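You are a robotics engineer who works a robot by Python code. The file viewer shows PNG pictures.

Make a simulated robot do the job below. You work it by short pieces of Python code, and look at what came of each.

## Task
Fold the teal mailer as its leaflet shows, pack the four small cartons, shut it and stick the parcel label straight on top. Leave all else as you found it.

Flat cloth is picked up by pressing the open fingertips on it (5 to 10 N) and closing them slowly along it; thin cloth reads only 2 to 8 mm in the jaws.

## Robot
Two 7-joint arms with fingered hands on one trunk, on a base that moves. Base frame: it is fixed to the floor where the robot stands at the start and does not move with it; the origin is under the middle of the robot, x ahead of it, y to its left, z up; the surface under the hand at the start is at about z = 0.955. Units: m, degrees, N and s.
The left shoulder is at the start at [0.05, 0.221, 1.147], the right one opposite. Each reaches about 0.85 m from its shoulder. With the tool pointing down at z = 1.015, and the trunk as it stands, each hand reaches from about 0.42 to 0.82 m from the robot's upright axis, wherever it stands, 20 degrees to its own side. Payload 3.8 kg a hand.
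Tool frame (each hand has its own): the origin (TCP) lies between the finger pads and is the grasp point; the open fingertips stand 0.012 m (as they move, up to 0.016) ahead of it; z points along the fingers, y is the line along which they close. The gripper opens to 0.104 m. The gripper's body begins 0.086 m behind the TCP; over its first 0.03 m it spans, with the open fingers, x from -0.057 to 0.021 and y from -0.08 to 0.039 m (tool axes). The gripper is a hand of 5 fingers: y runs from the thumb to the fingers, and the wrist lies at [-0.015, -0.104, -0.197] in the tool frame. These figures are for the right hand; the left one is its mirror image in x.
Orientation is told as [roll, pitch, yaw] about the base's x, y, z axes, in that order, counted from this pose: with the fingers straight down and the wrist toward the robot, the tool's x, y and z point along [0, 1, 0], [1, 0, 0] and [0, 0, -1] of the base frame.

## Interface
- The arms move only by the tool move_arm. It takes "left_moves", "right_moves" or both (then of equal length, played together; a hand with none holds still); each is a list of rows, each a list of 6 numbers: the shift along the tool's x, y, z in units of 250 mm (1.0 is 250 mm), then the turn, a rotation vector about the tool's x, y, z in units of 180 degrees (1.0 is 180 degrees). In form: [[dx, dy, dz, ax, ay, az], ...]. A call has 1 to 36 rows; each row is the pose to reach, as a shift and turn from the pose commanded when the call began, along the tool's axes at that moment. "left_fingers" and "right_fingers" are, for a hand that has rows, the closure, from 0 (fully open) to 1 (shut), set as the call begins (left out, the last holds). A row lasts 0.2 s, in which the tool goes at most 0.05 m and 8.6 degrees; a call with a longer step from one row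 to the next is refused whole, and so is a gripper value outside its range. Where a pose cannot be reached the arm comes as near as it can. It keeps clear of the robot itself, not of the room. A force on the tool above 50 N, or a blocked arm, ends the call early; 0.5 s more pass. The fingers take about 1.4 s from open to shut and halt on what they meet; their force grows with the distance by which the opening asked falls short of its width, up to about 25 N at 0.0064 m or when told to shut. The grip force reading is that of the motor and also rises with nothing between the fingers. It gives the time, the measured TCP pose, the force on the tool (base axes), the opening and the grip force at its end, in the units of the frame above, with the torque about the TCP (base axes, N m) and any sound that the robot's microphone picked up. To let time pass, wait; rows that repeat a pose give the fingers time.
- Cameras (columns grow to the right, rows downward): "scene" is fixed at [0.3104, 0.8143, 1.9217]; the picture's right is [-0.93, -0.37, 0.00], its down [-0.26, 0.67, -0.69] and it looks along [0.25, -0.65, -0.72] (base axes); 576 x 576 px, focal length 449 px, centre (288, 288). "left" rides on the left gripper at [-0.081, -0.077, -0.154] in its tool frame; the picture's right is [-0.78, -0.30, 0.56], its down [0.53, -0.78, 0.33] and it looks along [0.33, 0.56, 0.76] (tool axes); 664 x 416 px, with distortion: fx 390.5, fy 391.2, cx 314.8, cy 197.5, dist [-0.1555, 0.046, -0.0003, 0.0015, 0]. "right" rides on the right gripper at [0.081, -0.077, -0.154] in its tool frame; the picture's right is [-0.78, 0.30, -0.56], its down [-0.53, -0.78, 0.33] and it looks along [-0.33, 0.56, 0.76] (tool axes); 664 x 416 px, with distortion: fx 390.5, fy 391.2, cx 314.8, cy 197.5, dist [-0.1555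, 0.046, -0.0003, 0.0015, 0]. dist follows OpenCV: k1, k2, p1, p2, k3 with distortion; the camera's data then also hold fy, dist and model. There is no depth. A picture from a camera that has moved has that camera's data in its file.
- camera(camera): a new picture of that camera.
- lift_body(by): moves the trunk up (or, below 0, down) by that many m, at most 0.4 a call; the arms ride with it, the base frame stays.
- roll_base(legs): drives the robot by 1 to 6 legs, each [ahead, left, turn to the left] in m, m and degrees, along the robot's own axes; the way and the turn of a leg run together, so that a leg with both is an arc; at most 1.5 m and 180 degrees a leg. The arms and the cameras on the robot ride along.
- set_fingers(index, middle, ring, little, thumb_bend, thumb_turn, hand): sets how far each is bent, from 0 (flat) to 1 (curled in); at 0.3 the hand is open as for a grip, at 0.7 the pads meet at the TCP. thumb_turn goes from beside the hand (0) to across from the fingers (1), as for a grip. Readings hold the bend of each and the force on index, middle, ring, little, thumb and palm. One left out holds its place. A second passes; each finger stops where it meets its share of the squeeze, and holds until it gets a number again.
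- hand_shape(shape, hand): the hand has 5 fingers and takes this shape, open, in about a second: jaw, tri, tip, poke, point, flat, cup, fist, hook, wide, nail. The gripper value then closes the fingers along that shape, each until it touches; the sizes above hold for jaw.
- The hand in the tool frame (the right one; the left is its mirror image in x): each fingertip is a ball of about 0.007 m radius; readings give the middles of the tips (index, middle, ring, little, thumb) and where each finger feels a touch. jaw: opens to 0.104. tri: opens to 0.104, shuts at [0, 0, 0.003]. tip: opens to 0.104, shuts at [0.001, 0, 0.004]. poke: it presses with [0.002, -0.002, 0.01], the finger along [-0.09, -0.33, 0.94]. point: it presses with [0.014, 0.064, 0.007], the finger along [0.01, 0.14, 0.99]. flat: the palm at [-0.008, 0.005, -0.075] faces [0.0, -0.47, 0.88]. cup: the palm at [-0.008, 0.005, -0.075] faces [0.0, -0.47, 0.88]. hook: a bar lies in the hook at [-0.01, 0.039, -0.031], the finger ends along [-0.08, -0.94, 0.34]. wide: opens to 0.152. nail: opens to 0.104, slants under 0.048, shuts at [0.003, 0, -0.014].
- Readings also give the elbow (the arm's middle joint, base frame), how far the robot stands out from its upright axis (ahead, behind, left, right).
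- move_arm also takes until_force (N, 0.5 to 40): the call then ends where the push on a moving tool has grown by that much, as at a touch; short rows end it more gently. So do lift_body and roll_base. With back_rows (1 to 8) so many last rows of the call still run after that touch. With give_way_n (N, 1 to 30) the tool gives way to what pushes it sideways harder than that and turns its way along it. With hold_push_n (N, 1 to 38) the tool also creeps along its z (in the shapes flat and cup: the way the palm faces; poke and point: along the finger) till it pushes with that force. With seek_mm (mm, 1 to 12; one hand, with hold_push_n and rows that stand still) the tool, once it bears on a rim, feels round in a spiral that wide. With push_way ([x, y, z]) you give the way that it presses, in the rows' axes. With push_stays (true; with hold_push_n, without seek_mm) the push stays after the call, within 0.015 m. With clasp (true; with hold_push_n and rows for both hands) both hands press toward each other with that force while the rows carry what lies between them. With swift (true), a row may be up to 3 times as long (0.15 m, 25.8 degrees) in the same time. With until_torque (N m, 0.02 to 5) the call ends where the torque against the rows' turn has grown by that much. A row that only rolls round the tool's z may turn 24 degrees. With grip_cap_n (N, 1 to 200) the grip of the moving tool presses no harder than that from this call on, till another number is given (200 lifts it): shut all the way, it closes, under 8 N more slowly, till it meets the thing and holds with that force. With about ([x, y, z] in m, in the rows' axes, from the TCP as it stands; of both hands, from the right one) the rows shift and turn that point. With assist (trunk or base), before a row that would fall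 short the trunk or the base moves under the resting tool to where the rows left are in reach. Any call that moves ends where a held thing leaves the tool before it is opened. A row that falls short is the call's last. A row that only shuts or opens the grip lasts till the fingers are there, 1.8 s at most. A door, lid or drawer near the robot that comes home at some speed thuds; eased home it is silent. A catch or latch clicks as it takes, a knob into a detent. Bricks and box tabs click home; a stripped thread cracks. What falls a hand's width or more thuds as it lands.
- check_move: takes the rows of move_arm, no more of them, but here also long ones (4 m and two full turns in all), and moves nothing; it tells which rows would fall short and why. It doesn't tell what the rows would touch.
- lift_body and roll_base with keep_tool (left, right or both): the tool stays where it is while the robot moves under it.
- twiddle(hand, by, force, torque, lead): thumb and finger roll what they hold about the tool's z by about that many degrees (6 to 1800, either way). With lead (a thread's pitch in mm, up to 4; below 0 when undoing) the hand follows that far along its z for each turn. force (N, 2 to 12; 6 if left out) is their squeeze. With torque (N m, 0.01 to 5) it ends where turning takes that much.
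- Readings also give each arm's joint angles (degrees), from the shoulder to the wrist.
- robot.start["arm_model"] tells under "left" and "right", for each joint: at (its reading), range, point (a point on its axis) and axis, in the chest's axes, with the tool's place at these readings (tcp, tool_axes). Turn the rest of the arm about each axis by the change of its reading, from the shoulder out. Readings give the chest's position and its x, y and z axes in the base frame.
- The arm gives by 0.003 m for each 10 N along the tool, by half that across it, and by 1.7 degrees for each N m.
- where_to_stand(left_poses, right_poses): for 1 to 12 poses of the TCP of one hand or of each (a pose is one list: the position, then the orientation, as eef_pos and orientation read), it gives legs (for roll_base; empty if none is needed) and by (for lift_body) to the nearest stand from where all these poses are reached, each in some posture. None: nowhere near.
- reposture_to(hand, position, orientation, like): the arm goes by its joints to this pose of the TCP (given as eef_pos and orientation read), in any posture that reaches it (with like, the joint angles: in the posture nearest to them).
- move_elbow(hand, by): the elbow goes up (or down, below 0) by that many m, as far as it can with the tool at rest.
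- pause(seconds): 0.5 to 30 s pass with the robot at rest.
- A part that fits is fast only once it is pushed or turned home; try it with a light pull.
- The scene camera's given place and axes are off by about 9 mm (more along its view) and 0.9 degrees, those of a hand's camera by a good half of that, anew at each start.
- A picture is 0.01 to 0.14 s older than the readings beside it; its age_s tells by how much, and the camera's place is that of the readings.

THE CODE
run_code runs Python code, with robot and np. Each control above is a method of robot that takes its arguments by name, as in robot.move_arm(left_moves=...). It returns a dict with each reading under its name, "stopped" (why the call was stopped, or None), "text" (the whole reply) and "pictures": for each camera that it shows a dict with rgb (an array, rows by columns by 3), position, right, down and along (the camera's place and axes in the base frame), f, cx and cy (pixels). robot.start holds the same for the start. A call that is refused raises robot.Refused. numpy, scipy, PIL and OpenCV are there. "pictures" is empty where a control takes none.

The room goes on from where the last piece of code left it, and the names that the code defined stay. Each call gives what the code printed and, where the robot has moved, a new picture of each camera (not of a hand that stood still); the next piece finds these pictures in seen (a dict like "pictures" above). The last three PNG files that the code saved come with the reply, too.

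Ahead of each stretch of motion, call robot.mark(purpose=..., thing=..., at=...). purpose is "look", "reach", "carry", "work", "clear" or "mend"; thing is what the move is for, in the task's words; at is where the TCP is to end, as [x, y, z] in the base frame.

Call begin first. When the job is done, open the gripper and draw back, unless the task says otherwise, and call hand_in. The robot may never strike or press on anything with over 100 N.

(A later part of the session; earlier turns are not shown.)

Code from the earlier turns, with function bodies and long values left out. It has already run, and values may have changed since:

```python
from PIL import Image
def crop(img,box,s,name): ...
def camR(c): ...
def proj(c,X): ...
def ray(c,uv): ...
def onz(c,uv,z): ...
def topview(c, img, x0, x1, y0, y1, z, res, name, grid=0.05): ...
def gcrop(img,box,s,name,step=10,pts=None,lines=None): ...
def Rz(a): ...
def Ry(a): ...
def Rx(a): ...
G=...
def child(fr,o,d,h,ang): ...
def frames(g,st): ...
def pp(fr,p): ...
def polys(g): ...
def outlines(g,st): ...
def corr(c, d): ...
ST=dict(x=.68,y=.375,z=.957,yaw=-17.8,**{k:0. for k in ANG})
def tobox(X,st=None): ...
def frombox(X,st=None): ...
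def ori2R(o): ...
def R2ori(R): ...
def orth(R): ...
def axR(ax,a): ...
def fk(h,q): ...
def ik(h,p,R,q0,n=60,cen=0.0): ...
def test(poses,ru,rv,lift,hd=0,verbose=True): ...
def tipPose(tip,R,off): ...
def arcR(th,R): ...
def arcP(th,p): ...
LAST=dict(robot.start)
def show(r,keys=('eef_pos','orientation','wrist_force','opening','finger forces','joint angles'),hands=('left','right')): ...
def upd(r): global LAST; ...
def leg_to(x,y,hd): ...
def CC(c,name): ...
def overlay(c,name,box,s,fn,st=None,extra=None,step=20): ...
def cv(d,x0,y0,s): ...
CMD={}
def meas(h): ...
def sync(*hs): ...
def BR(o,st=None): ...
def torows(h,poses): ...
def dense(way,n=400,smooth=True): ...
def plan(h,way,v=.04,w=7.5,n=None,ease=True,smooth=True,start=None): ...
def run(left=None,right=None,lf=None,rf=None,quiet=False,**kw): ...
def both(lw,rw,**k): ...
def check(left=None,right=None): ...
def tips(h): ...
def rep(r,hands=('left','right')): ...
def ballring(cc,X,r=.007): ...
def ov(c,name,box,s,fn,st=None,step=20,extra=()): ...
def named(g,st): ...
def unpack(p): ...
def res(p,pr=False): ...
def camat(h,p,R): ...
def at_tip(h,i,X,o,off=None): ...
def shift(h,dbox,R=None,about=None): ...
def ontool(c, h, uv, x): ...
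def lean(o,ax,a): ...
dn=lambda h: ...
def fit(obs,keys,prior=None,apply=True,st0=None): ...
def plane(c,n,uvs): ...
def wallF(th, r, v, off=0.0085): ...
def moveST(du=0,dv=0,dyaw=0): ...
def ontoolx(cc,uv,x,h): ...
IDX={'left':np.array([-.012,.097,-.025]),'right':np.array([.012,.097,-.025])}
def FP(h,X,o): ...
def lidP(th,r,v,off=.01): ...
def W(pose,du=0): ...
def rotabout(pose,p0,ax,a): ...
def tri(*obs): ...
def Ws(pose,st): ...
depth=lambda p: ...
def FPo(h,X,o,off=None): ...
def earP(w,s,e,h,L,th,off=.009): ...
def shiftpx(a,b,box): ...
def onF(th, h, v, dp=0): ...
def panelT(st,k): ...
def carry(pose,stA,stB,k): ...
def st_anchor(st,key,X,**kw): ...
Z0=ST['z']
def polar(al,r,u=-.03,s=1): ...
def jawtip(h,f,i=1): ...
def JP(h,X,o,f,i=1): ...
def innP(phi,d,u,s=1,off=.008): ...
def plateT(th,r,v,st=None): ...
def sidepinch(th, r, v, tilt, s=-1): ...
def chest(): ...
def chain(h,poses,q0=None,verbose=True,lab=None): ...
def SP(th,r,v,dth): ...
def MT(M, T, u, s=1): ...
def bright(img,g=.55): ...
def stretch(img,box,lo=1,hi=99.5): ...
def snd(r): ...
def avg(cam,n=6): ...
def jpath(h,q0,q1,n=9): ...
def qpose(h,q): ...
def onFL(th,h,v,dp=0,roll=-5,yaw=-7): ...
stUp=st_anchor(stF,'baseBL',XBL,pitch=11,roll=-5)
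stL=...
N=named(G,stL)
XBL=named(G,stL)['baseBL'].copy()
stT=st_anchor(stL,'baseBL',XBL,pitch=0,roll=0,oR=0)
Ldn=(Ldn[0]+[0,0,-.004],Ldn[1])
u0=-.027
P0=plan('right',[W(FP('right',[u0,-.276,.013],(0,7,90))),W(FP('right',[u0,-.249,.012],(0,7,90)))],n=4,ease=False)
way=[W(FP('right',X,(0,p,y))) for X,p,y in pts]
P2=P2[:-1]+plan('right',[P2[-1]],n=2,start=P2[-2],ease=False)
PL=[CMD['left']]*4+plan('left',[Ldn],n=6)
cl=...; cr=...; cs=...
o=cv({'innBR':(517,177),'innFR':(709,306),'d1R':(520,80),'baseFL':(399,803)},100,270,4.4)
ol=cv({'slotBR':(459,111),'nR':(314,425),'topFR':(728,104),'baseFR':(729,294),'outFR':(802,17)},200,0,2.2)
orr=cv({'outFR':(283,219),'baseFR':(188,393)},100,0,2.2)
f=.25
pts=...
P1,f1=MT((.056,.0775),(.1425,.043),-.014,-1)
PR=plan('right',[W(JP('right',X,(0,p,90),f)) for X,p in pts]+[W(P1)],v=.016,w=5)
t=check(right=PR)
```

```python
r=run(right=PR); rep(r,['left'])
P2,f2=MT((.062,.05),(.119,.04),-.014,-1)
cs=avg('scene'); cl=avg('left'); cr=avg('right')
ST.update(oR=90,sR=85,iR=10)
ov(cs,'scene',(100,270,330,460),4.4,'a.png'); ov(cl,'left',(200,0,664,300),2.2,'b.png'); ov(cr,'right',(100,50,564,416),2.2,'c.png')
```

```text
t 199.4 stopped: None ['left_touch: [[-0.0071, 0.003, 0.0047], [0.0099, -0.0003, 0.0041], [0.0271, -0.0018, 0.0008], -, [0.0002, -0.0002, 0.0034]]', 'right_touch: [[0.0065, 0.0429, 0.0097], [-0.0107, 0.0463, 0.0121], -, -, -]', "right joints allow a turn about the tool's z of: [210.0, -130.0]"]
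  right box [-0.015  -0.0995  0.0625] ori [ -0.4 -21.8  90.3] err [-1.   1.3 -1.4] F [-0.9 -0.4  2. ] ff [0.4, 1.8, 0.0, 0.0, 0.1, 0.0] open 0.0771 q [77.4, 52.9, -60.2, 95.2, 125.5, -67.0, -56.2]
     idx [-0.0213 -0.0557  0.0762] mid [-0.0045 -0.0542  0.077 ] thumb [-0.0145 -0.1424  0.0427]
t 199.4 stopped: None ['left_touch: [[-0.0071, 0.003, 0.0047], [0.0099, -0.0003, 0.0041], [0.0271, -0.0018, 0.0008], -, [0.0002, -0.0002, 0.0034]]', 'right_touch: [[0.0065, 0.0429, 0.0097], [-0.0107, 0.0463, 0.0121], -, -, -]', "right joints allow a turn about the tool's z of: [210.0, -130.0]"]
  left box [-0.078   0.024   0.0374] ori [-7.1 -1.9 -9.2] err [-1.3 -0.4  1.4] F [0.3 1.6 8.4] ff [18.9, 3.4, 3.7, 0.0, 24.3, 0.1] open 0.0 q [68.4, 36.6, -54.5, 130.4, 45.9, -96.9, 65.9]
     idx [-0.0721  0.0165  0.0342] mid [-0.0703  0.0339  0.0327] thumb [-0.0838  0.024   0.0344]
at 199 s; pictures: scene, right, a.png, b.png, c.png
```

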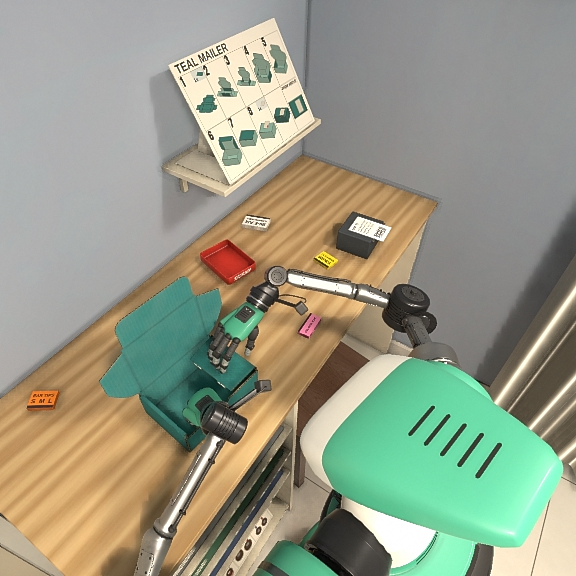

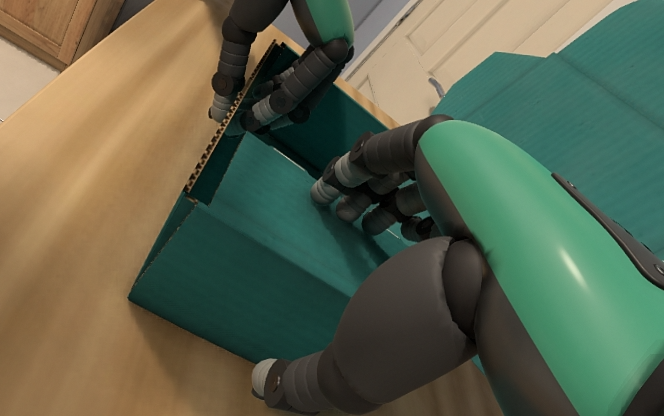

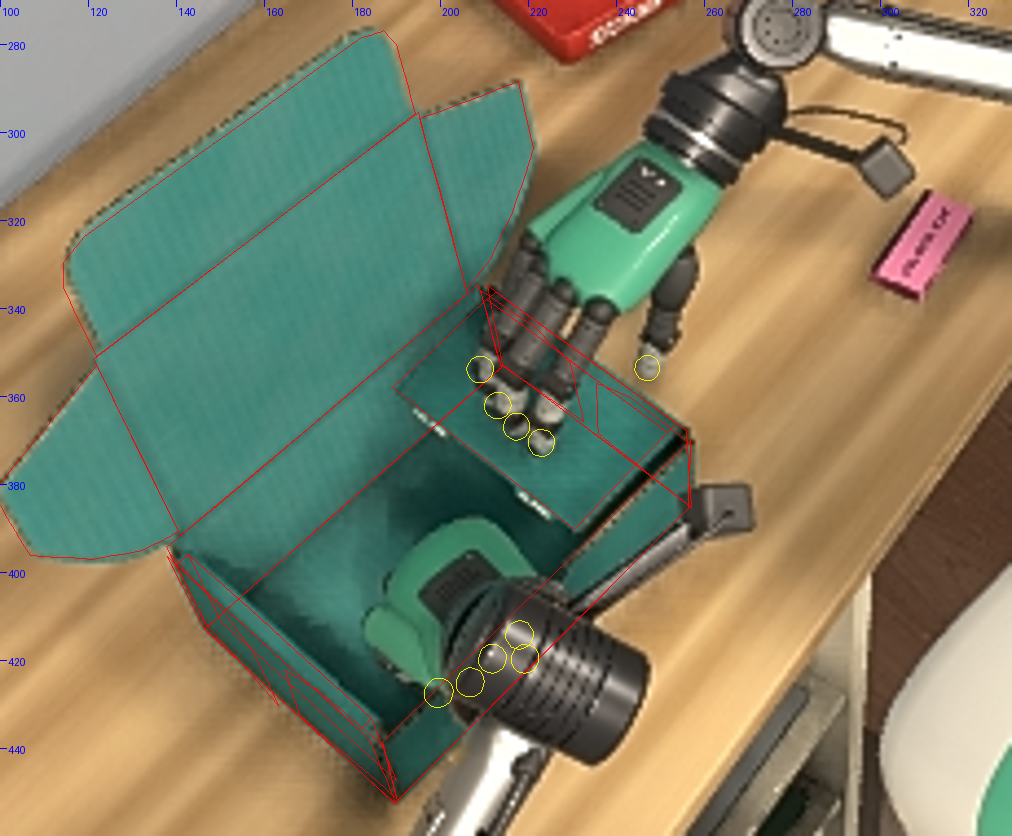

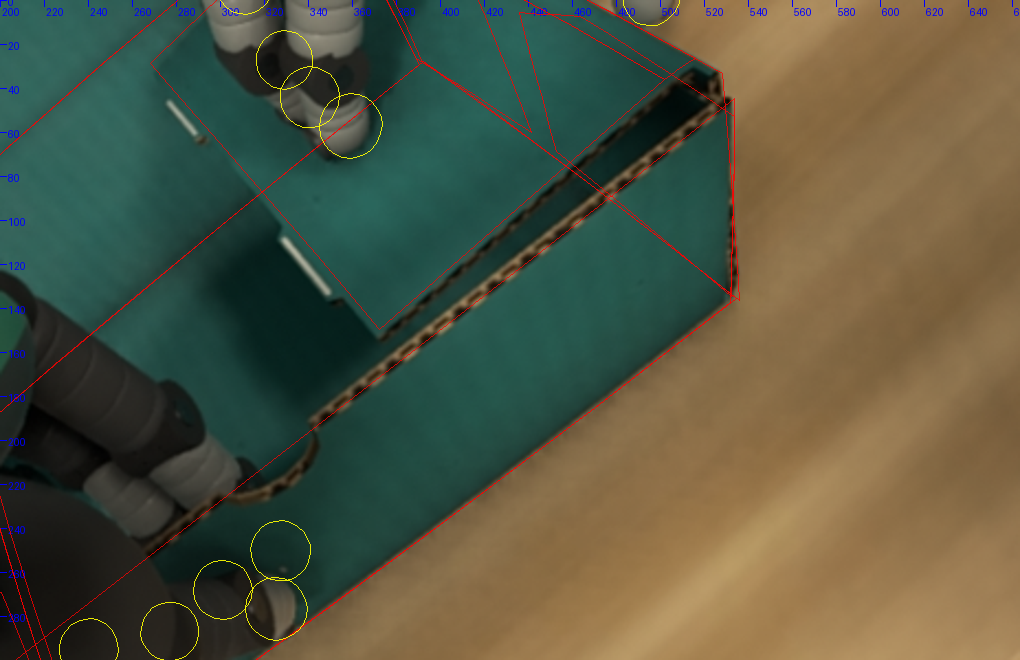

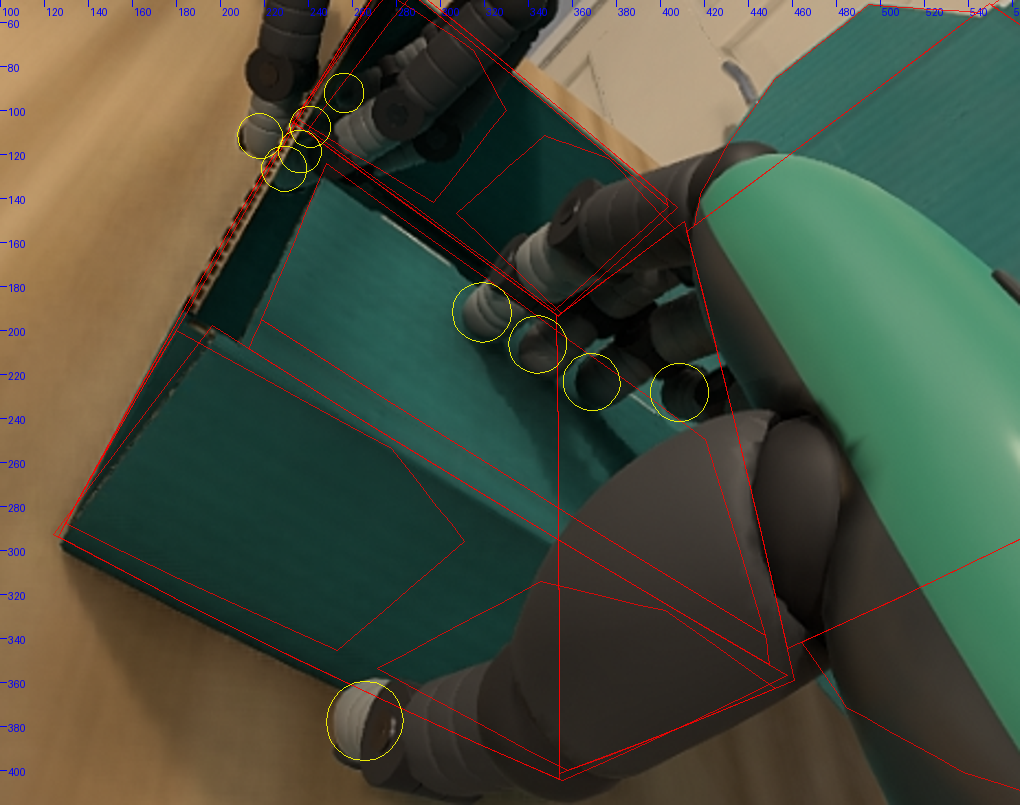

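```python
P3,f3=MT((.079,.037),(.119,.034),-.014,-1); P4,f4=MT((.0965,.0345),(.1175,.031),-.014,-1)
robot.mark(purpose='work',thing='teal mailer: right inner wall and its tabs',at=[float(v) for v in W(P4)[0]])
r=run(right=plan('right',[W(P2)],n=4,ease=False),rf=float(f2),quiet=True); print(LAST['right_opening'],LAST['right_finger forces'])
PR=plan('right',[W(P3),W(P4)],n=4,ease=False)
r=run(right=PR+[PR[-1]],rf=1); snd(r); print(LAST['right_grip_force']); rep(r,['left'])
cs=avg('scene'); cl=avg('left'); cr=avg('right')
ST.update(oR=90,sR=90,iR=88)
gcrop(bright(cl['rgb'],.7),(330,0,560,150),4.5,'b.png',10); ov(cr,'right',(100,50,564,416),2.2,'c.png')
```

```text
0.0503 [2.5, 0.1, 0.0, 0.0, 2.0, 0.1]
t 202.1 stopped: stopped in row 5 (right hand): the held thing left the tool; the commanded pose is now the measured one ['left_touch: [[-0.0069, 0.0028, 0.0036], [0.0103, 0.0001, 0.0044], [0.0267, -0.0015, 0.0004], -, [-0.0002, -0.0015, 0.0036]]', 'right_touch: [[0.0061, 0.0215, 0.0056], -, -, -, [0.0013, -0.0127, 0.0028]]', "right joints allow a turn about the tool's z of: [230.0, -130.0]", 'stopped in row 5 (right hand): the held thing left the tool; the commanded pose is now the measured one']
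  right box [-0.013  -0.1023  0.0371] ori [-0.1 -6.1 90. ] err [0. 0. 0.] F [-1.1  0.7  0.7] ff [2.1, 0.1, 0.1, 0.0, 1.8, 0.0] open 0.0364 q [85.0, 49.1, -67.7, 95.3, 113.2, -72.3, -46.9]
     idx [-0.0182 -0.0749  0.0358] mid [-0.0012 -0.0749  0.0375] thumb [-0.014  -0.122   0.0328]
['time_s: 202.1', 'stopped in row 5 (right hand): the held thing left the tool; the commanded pose is now the measured one']
7.2
t 202.1 stopped: stopped in row 5 (right hand): the held thing left the tool; the commanded pose is now the measured one ['left_touch: [[-0.0069, 0.0028, 0.0036], [0.0103, 0.0001, 0.0044], [0.0267, -0.0015, 0.0004], -, [-0.0002, -0.0015, 0.0036]]', 'right_touch: [[0.0061, 0.0215, 0.0056], -, -, -, [0.0013, -0.0127, 0.0028]]', "right joints allow a turn about the tool's z of: [230.0, -130.0]", 'stopped in row 5 (right hand): the held thing left the tool; the commanded pose is now the measured one']
  left box [-0.0776  0.0227  0.039 ] ori [-7.2 -1.5 -9.2] err [-0.9 -1.6  3. ] F [ 0.1 -1.3  1.4] ff [16.8, 2.8, 3.3, 0.1, 22.9, 0.0] open 0.0 q [68.6, 36.3, -54.5, 130.1, 46.2, -97.1, 65.8]
     idx [-0.0718  0.0152  0.0358] mid [-0.0699  0.0327  0.0342] thumb [-0.0834  0.0228  0.0361]
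at 203 s; pictures: scene, right, b.png, c.png
```

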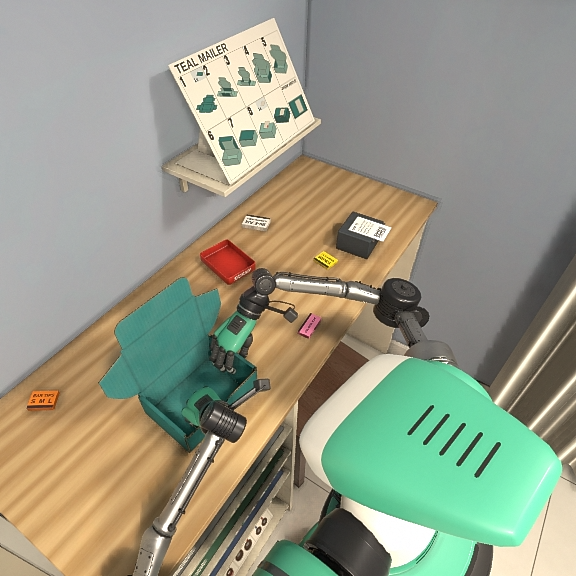

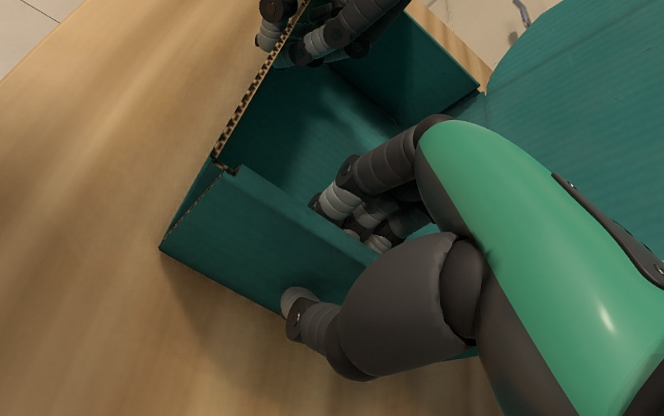

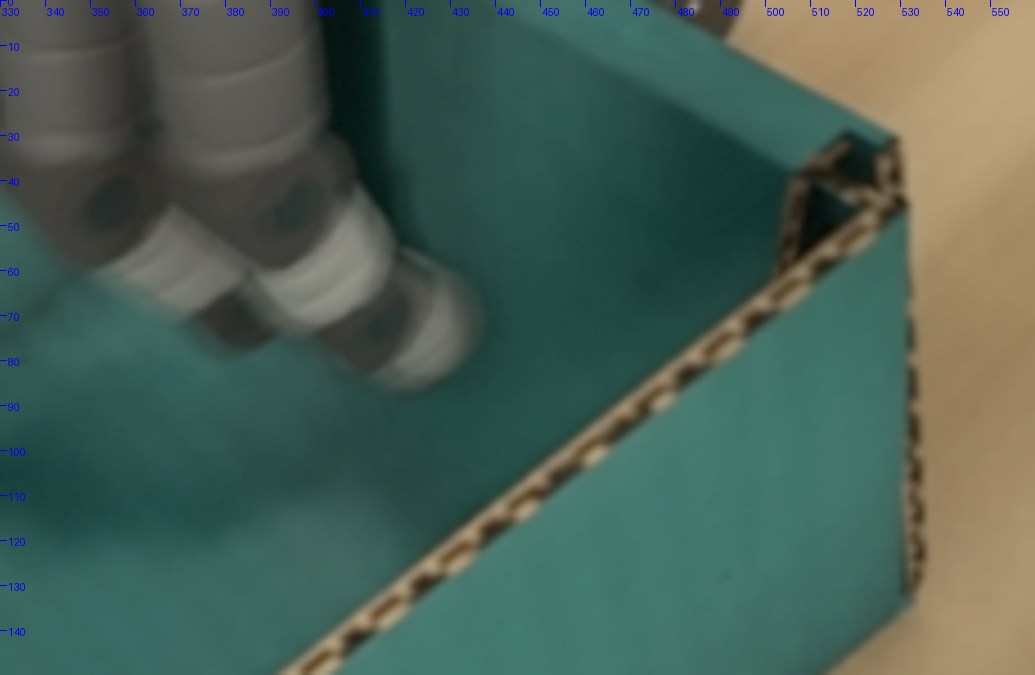

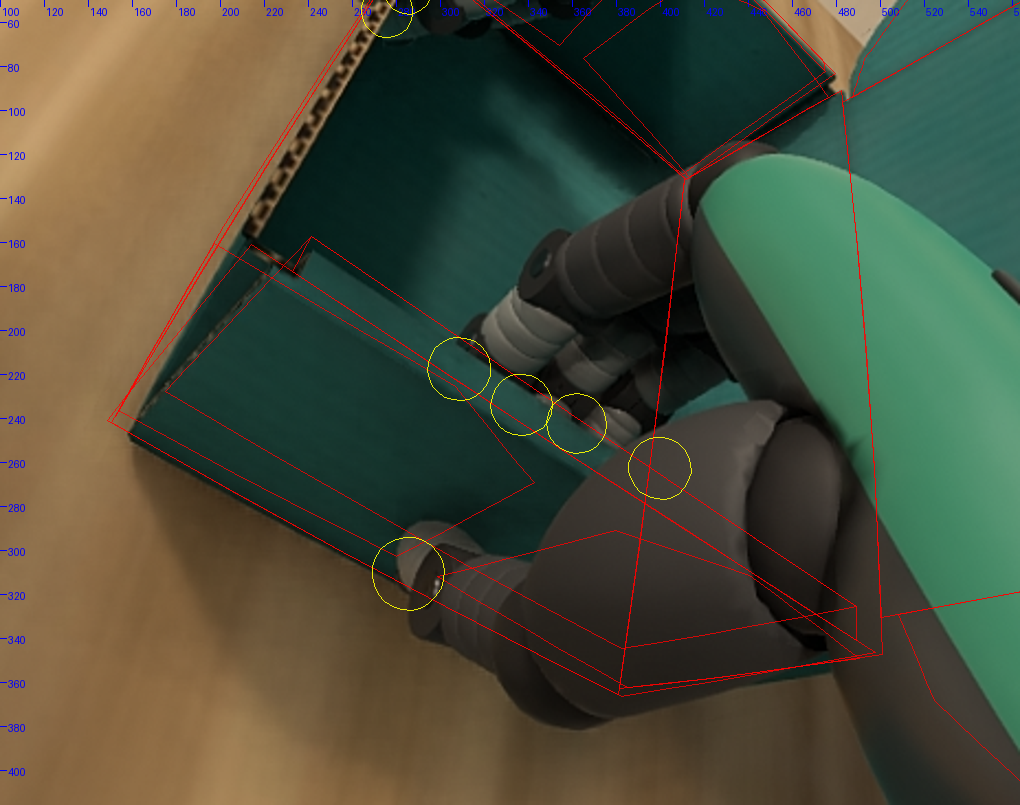

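```python
sync()
P4,f4=MT((.0985,.0345),(.1195,.031),-.013,-1)
PR=plan('right',[W(P4)],n=3,ease=False)
r=run(right=PR+[PR[-1]]*2,rf=1); snd(r); print(LAST['right_grip_force']); rep(r,['left'])
cl=avg('left'); cr=avg('right')
gcrop(bright(cl['rgb'],.7),(330,0,560,150),4.5,'b.png',10); ov(cr,'right',(100,50,564,416),2.2,'c.png')
```

```text
t 204.6 stopped: None ['left_mean force: [-0.02, 1.62, 2.63]', 'left_touch: [[-0.0068, 0.0032, 0.0045], [0.0105, -0.0001, 0.0053], [0.0265, -0.003, -0.0005], -, [0.0013, -0.0021, 0.0028]]', 'right_mean force: [-0.6, -1.29, -0.21]', 'right_touch: [[0.0057, 0.0083, 0.0024], [-0.0106, 0.0091, 0.0008], -, [-0.0415, 0.0102, -0.0124], [0.0002, -0.0025, 0.0019]]', "right joints allow a turn about the tool's z of: [230.0, -130.0]"]
  right box [-0.0132 -0.1094  0.035 ] ori [ 0.1 -9.2 89.7] err [-0.2  0.3 -1.7] F [ 1.3 -4.2  0.2] ff [8.3, 3.0, 0.1, 0.6, 16.1, 0.0] open 0.016 q [82.7, 51.1, -66.1, 95.4, 115.8, -71.2, -49.9]
     idx [-0.0191 -0.096   0.0343] mid [-0.0022 -0.0952  0.0354] thumb [-0.013  -0.1163  0.033 ]
['time_s: 204.6']
24.6
t 204.6 stopped: None ['left_mean force: [-0.02, 1.62, 2.63]', 'left_touch: [[-0.0068, 0.0032, 0.0045], [0.0105, -0.0001, 0.0053], [0.0265, -0.003, -0.0005], -, [0.0013, -0.0021, 0.0028]]', 'right_mean force: [-0.6, -1.29, -0.21]', 'right_touch: [[0.0057, 0.0083, 0.0024], [-0.0106, 0.0091, 0.0008], -, [-0.0415, 0.0102, -0.0124], [0.0002, -0.0025, 0.0019]]', "right joints allow a turn about the tool's z of: [230.0, -130.0]"]
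  left box [-0.0765  0.0251  0.0383] ori [-7.3 -1.5 -9.1] err [ 1.1  2.4 -0.7] F [-0.4  3.1  3.5] ff [17.3, 2.7, 3.0, 0.0, 23.3, 0.0] open 0.0 q [68.6, 36.4, -54.4, 130.1, 46.3, -97.1, 65.8]
     idx [-0.0706  0.0176  0.0351] mid [-0.0699  0.0352  0.0338] thumb [-0.0823  0.0251  0.0354]
at 205 s; pictures: scene, right, b.png, c.png
```

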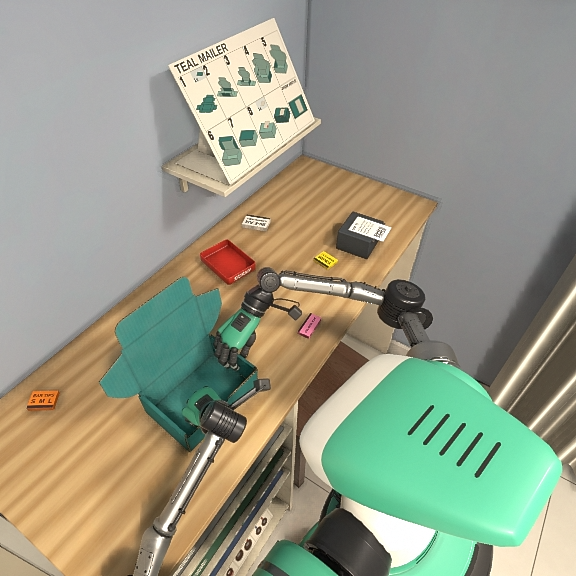

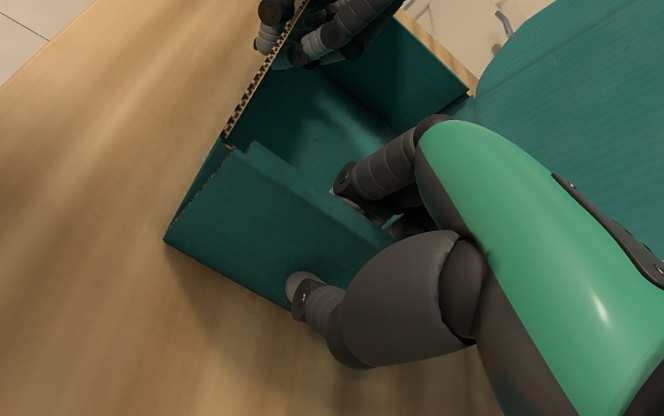

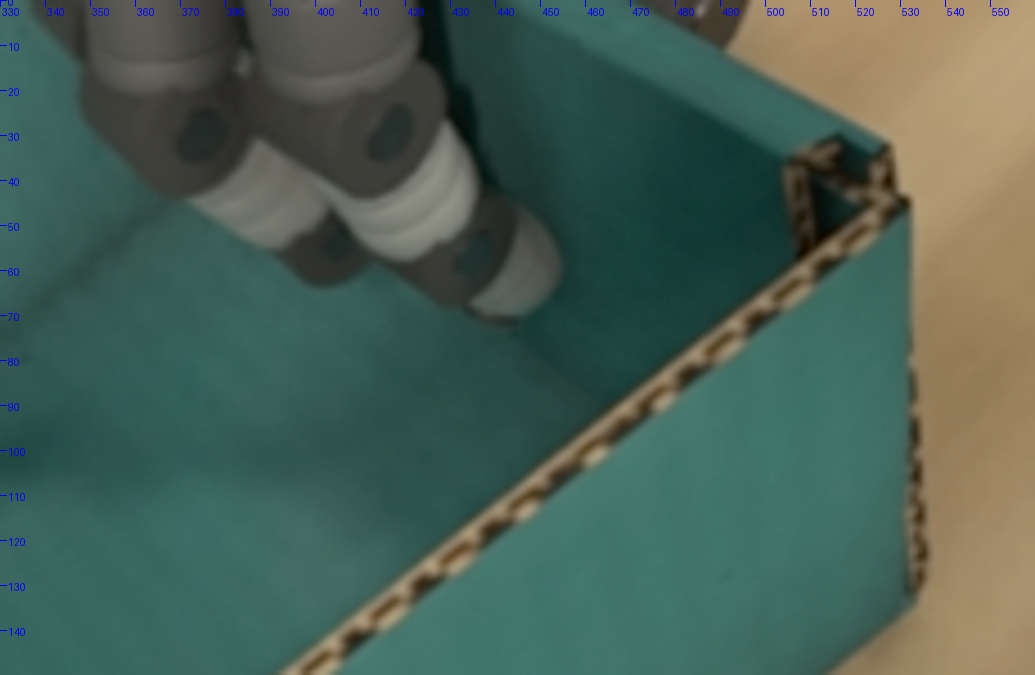

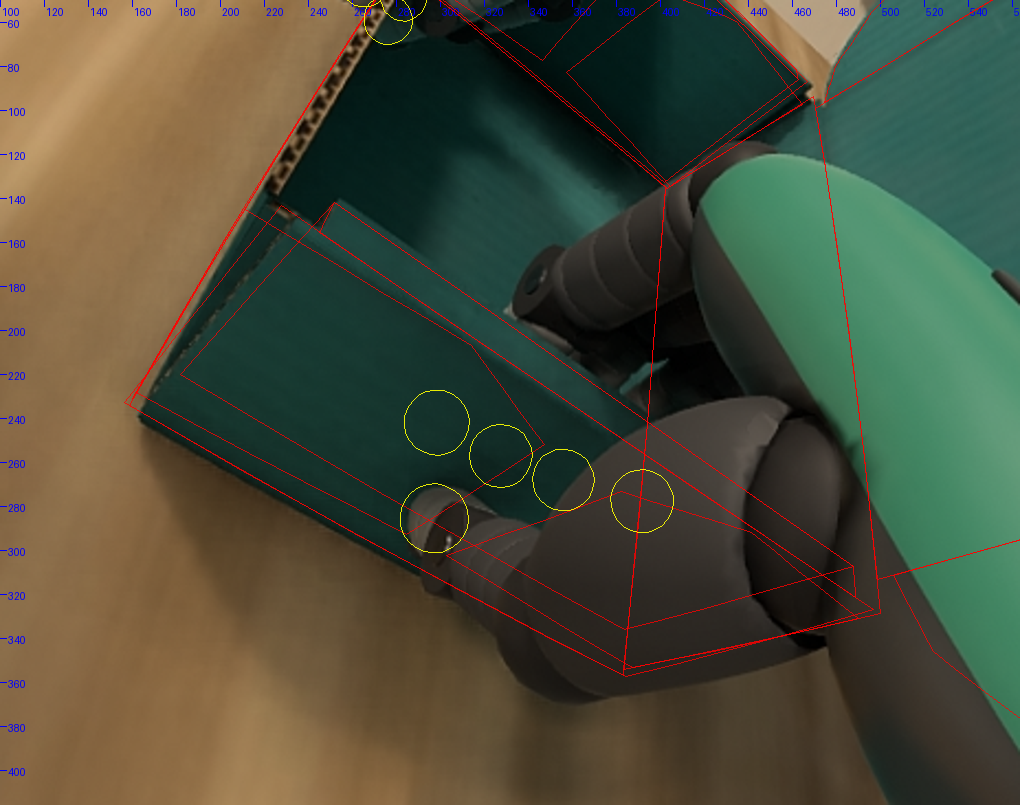

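```python
import inspect
print(G); print(ST)
cs=avg('scene',4); cr=avg('right',3); cl=avg('left',3)
Image.fromarray(cs['rgb']).resize((1152,1152),Image.BICUBIC).save('s.png')
Image.fromarray(cr['rgb']).resize((1328,832),Image.BICUBIC).save('r.png')
Image.fromarray(cl['rgb']).resize((1328,832),Image.BICUBIC).save('l.png')
```

```text
{'a': np.float64(0.07418179291359966), 'b': np.float64(0.11001812411492197), 'hf': np.float64(0.07432675762241325), 'hb': np.float64(0.0750070634879441), 'be': np.float64(0.10829435523777728), 'el': np.float64(0.06903044113815611), 'ec1': np.float64(0.05659933429332286), 'ec2': np.float64(0.04365966448915172), 'eh': np.float64(0.06964509533547582), 'ho': np.float64(0.07640167768659323), 'ws': 0.0075, 'hi': np.float64(0.07125827089833221), 'ai': np.float64(0.06817560475610251), 'ao': np.float64(0.0752430880598955), 'll': np.float64(0.14347190250411243), 'bl': np.float64(0.0996933274281055), 'dh': np.float64(0.06549095160774272), 'd1': np.float64(0.11423324468720451), 'd2': np.float64(0.06267386062104906), 'su': np.float64(0.03916758297359854), 'sv': np.float64(0.10430386800399799), 'ht': 0.066, 'bt': 0.098, 'rn': np.float64(0.010934836098702895)}
{'x': 0.6831224442548809, 'y': 0.37918652909229555, 'z': np.float64(0.9572819007827323), 'yaw': -17.84238970597952, 'F': 85.72290420799804, 'B': 85.03244999539409, 'eFL': 87.72437156717153, 'eFR': 90, 'eBL': 84.78564194161467, 'eBR': 90, 'oL': 88.75213394520912, 'oR': 90, 'sL': 90, 'sR': 90, 'iL': 90, 'iR': 88, 'lid': 0.16547956305908676, 'dL': 0, 'dR': 0.0, 'T': 0.0, 'pitch': 0, 'roll': 0}
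at 205 s; pictures: s.png, r.png, l.png
```

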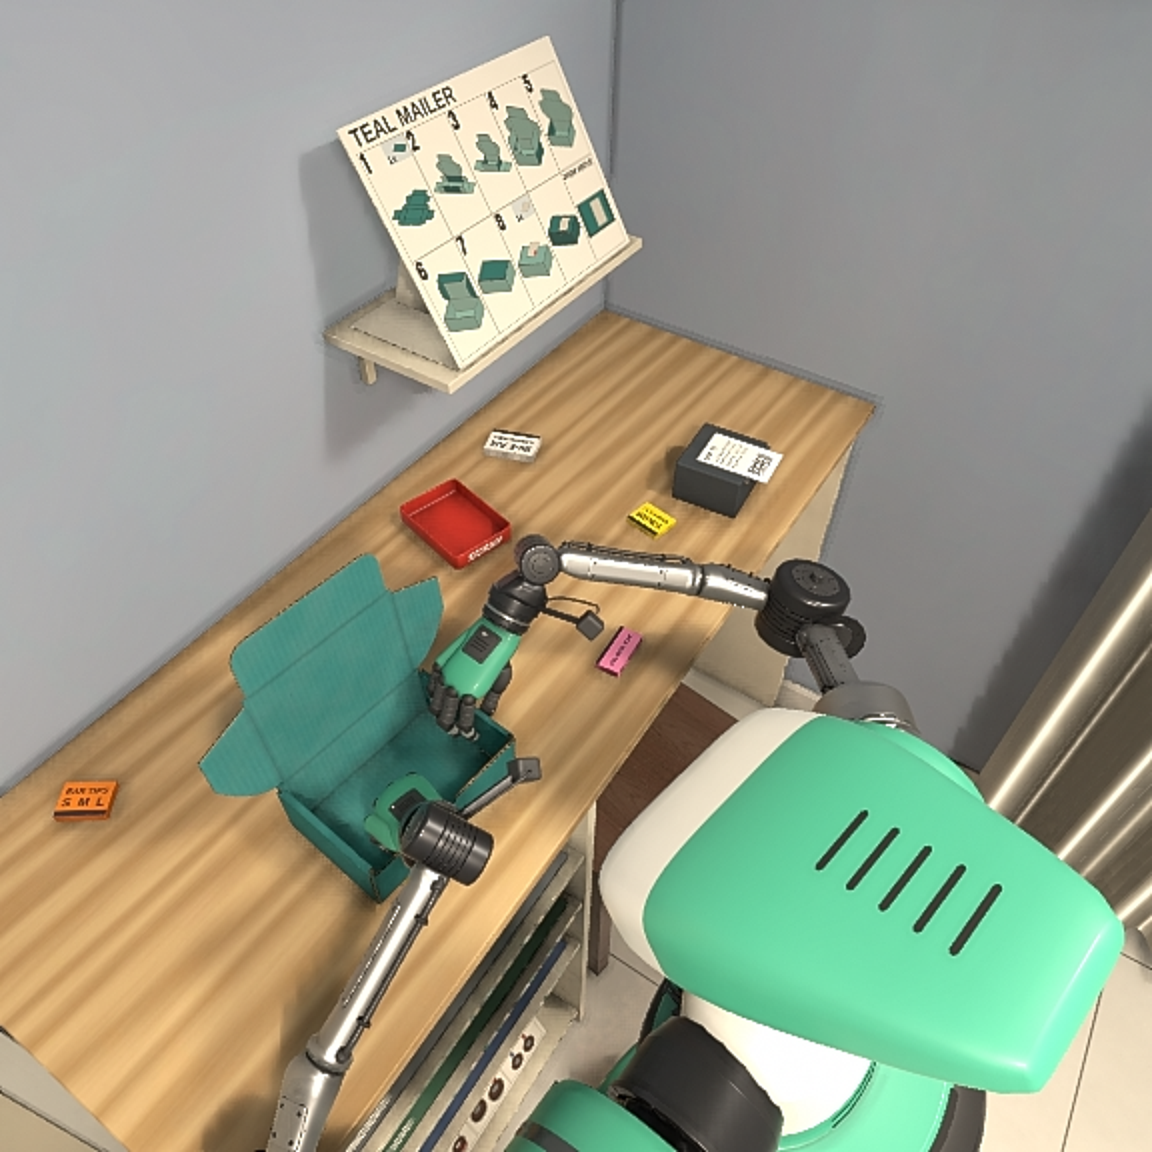

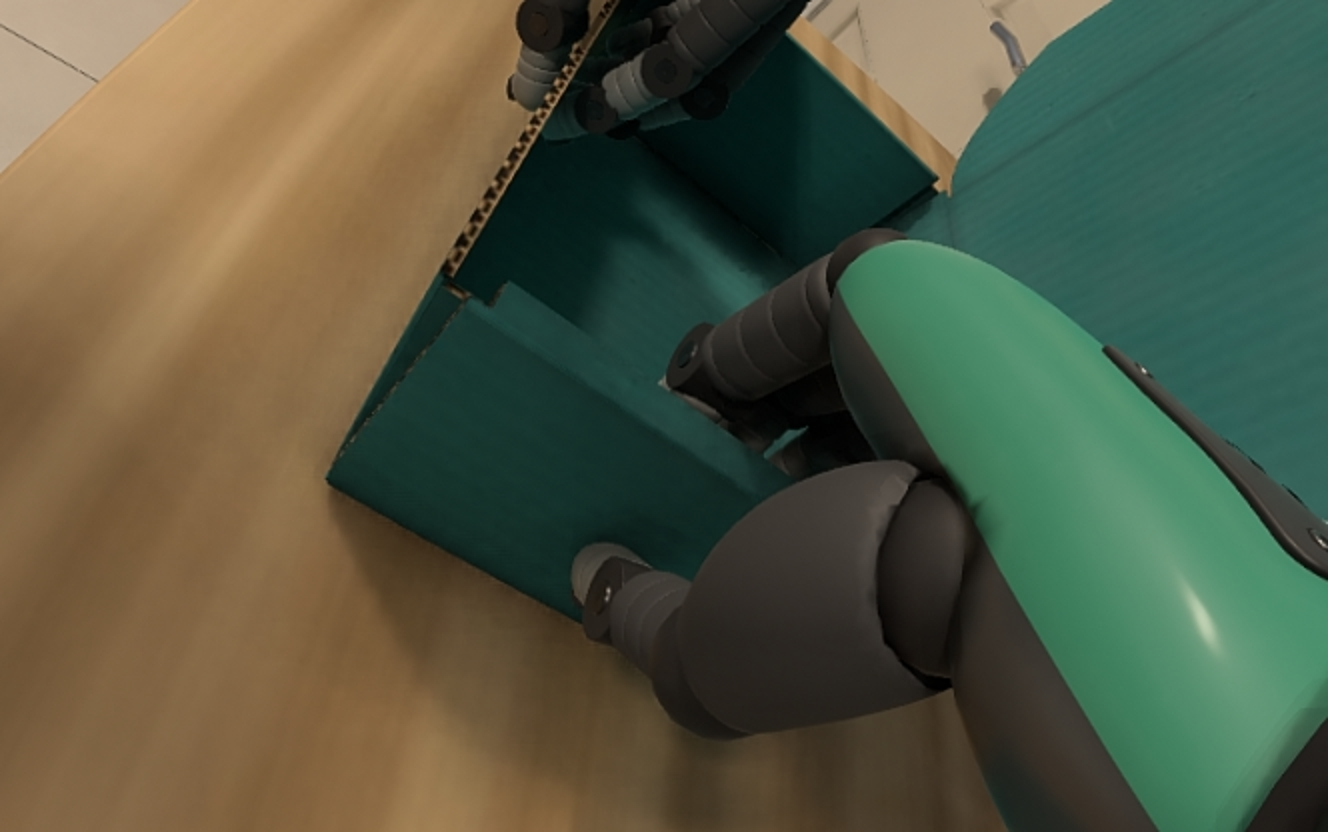

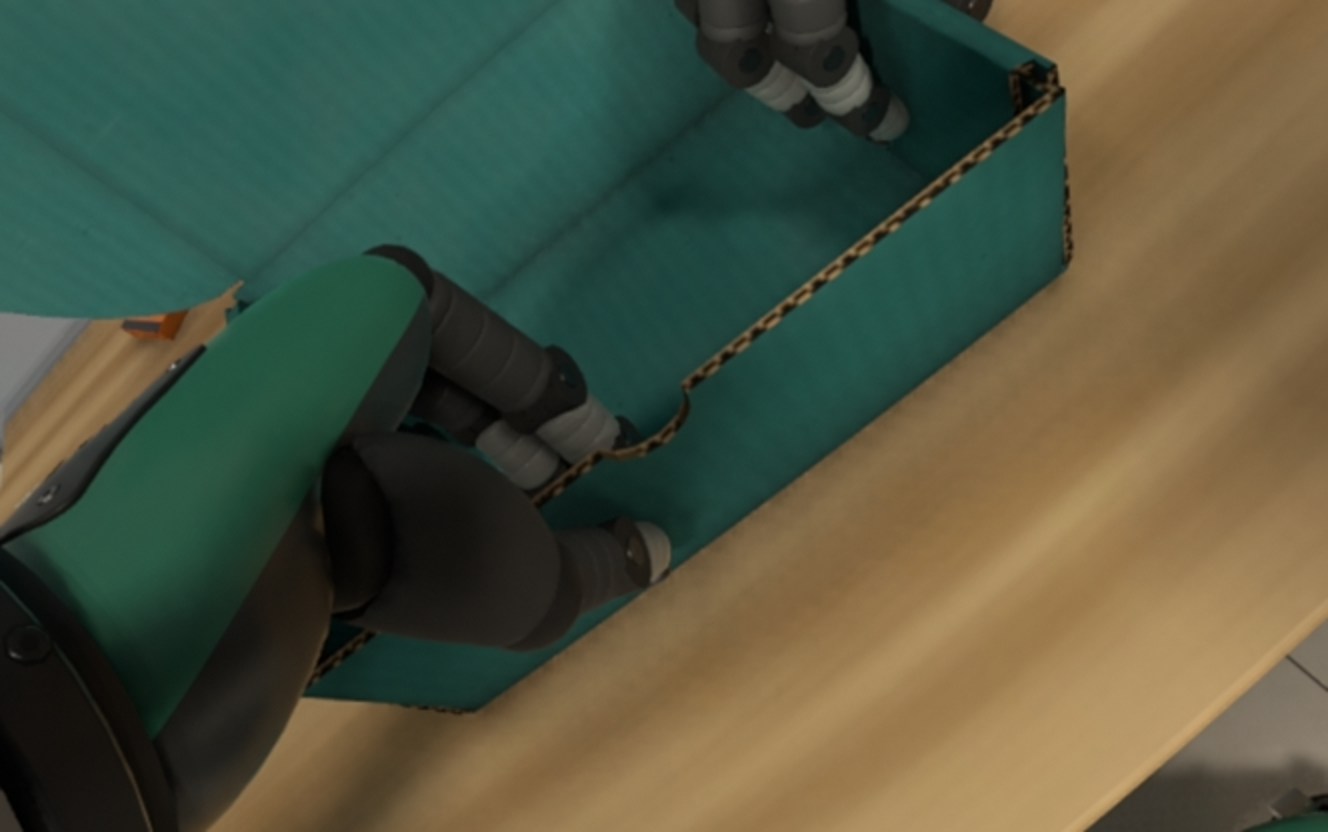

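```python
p0,R0=CMD['right']; print(tobox(p0).round(4),R2ori(Rz(-ST['yaw'])@R0).round(1), tobox(meas('right')[0]).round(4))
pb=tobox(p0)
rows=[]
for i in range(1,7):
    f=min(1,i/4)
    rows.append(W((pb+np.array([0,-.0015*f,-(pb[2]-.019)*i/6]),ori2R((0,-9+12*f,90)))))
check(right=rows)
robot.mark(purpose='work',thing='right inner wall of the teal mailer',at=[float(x) for x in rows[-1][0]])
r=run(right=rows,rf=1,grip_cap_n=12,until_force=30); snd(r)
```

```text
[-0.013  -0.1097  0.0367] [ 0.  -9.5 90. ] [-0.0132 -0.1094  0.035 ]
check: every row is in reach
right fingertips at the last pose, as now bent (base frame): [[0.634, 0.291, 0.973], [0.651, 0.286, 0.974], [0.667, 0.283, 0.977], [0.682, 0.279, 0.988], [0.633, 0.271, 0.976]]
t 206.6 stopped: None ['left_touch: [[-0.007, 0.0027, 0.0039], [0.0109, -0.0003, 0.0029], [0.0274, -0.0031, -0.0001], -, [0.0008, -0.0014, 0.0033]]', 'right_touch: [[0.0062, 0.007, 0.0029], [-0.0106, 0.0066, 0.0031], [-0.027, 0.0072, -0.0001], [-0.0426, 0.0067, -0.0121], [0.0015, -0.0031, 0.0006]]', "right joints allow a turn about the tool's z of: [220.0, -130.0]", 'heard: click, click']
  right box [-0.014  -0.1102  0.0254] ori [-0.2  2.7 89.9] err [-1.   1.   6.4] F [-0.2 -2.2 11.9] ff [4.7, 1.4, 0.5, 0.6, 9.7, 0.0] open 0.0136 q [87.7, 46.6, -70.4, 94.8, 106.9, -76.8, -43.1]
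     idx [-0.0203 -0.0986  0.0209] mid [-0.0028 -0.0966  0.0226] thumb [-0.015  -0.1183  0.0241]
['time_s: 206.6', 'heard: click, click']
at 207 s; pictures: scene, right
```

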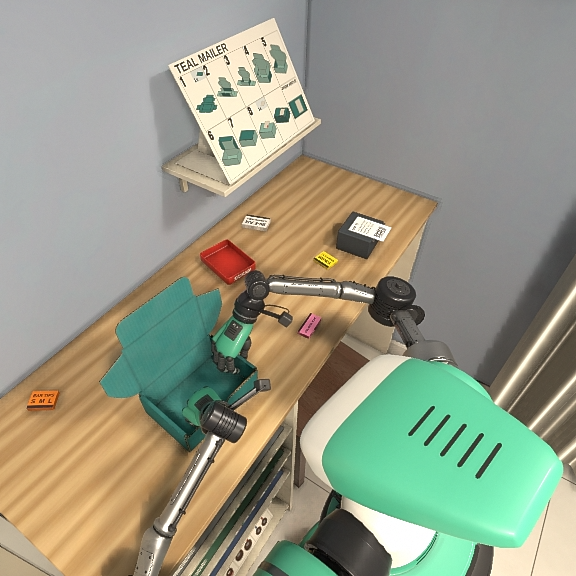

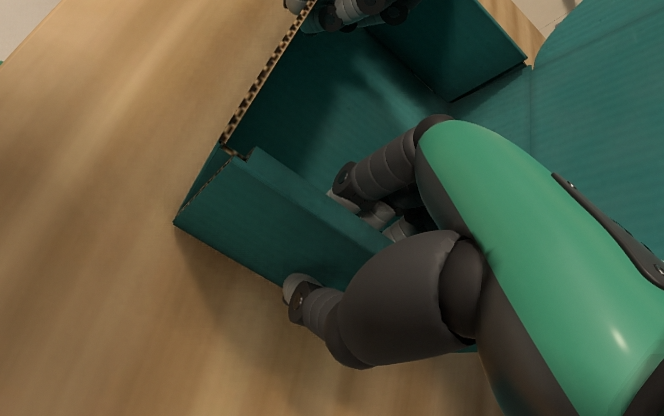

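```python
CS=avg('scene',10)
img=CS['rgb']
def tile(boxes,s,name,img=img,step=5):
    ims=[]
    for b in boxes:
        gcrop(img,b,s,'_t.png',step); ims.append(Image.open('_t.png').copy())
    w=max(i.width for i in ims); h=max(i.height for i in ims)
    o=Image.new('RGB',(2*w,((len(ims)+1)//2)*h))
    for k,i in enumerate(ims): o.paste(i,((k%2)*w,(k//2)*h))
    o.save(name)
BX={'orange':(20,380,64,420),'pink':(288,305,332,345),'yellow':(304,240,348,280),'white':(234,202,278,242)}
tile(list(BX.values()),14,'c.png')
print(robot.start['arm_model']['right'] if len(str(robot.start['arm_model']['right']))<2500 else 'long')
print({k:LAST[k] for k in LAST if k.startswith(('stands','chest','trunk','robot'))})
```

```text
{'at': [87.73, 47.87, -41.13, 118.92, -112.73, 111.78, -126.67], 'range': [[-66.0, 170.0], [-23.0, 147.0], [-147.0, 147.0], [2.0, 144.0], [-164.0, 164.0], [-115.0, 115.0], [-172.0, 172.0]], 'point': [[0.0397, -0.1521, 0.0002], [0.0397, -0.2211, 0.0002], [0.0984, -0.2861, -0.0021], [0.2507, -0.4246, 0.0142], [0.289, -0.3593, 0.0927], [0.3176, -0.1932, 0.2387], [0.3566, -0.1932, 0.1999]], 'axis': [[0.0, -1.0, 0.0], [-0.0394, 0.0, -0.9992], [0.6703, -0.7416, -0.0265], [-0.5322, -0.5053, 0.6793], [0.1285, 0.7448, 0.6548], [-0.5662, 0.5972, -0.5682], [0.7084, 0.0, -0.7058]], 'slides': [False, False, False, False, False, False, False], 'tcp': [0.4488, -0.1782, 0.0582], 'tool_axes': [[-0.0001, 1.0, 0.0], [0.99, 0.0001, 0.141], [0.141, 0.0, -0.99]]}
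{'trunk travel left (down, up)': [-0.225, 0.231], 'robot x, y, heading': [0.1927, 0.5269, -17.1], 'stands out': [0.564, 0.352, 0.439, 0.489], 'chest position': [0.2014, 0.5232, 1.1524], 'chest axes': [[0.9463, -0.2914, -0.1399], [0.2943, 0.9557, -0.0001], [0.1337, -0.0411, 0.9902]]}
at 207 s; pictures: _t.png, c.png
```

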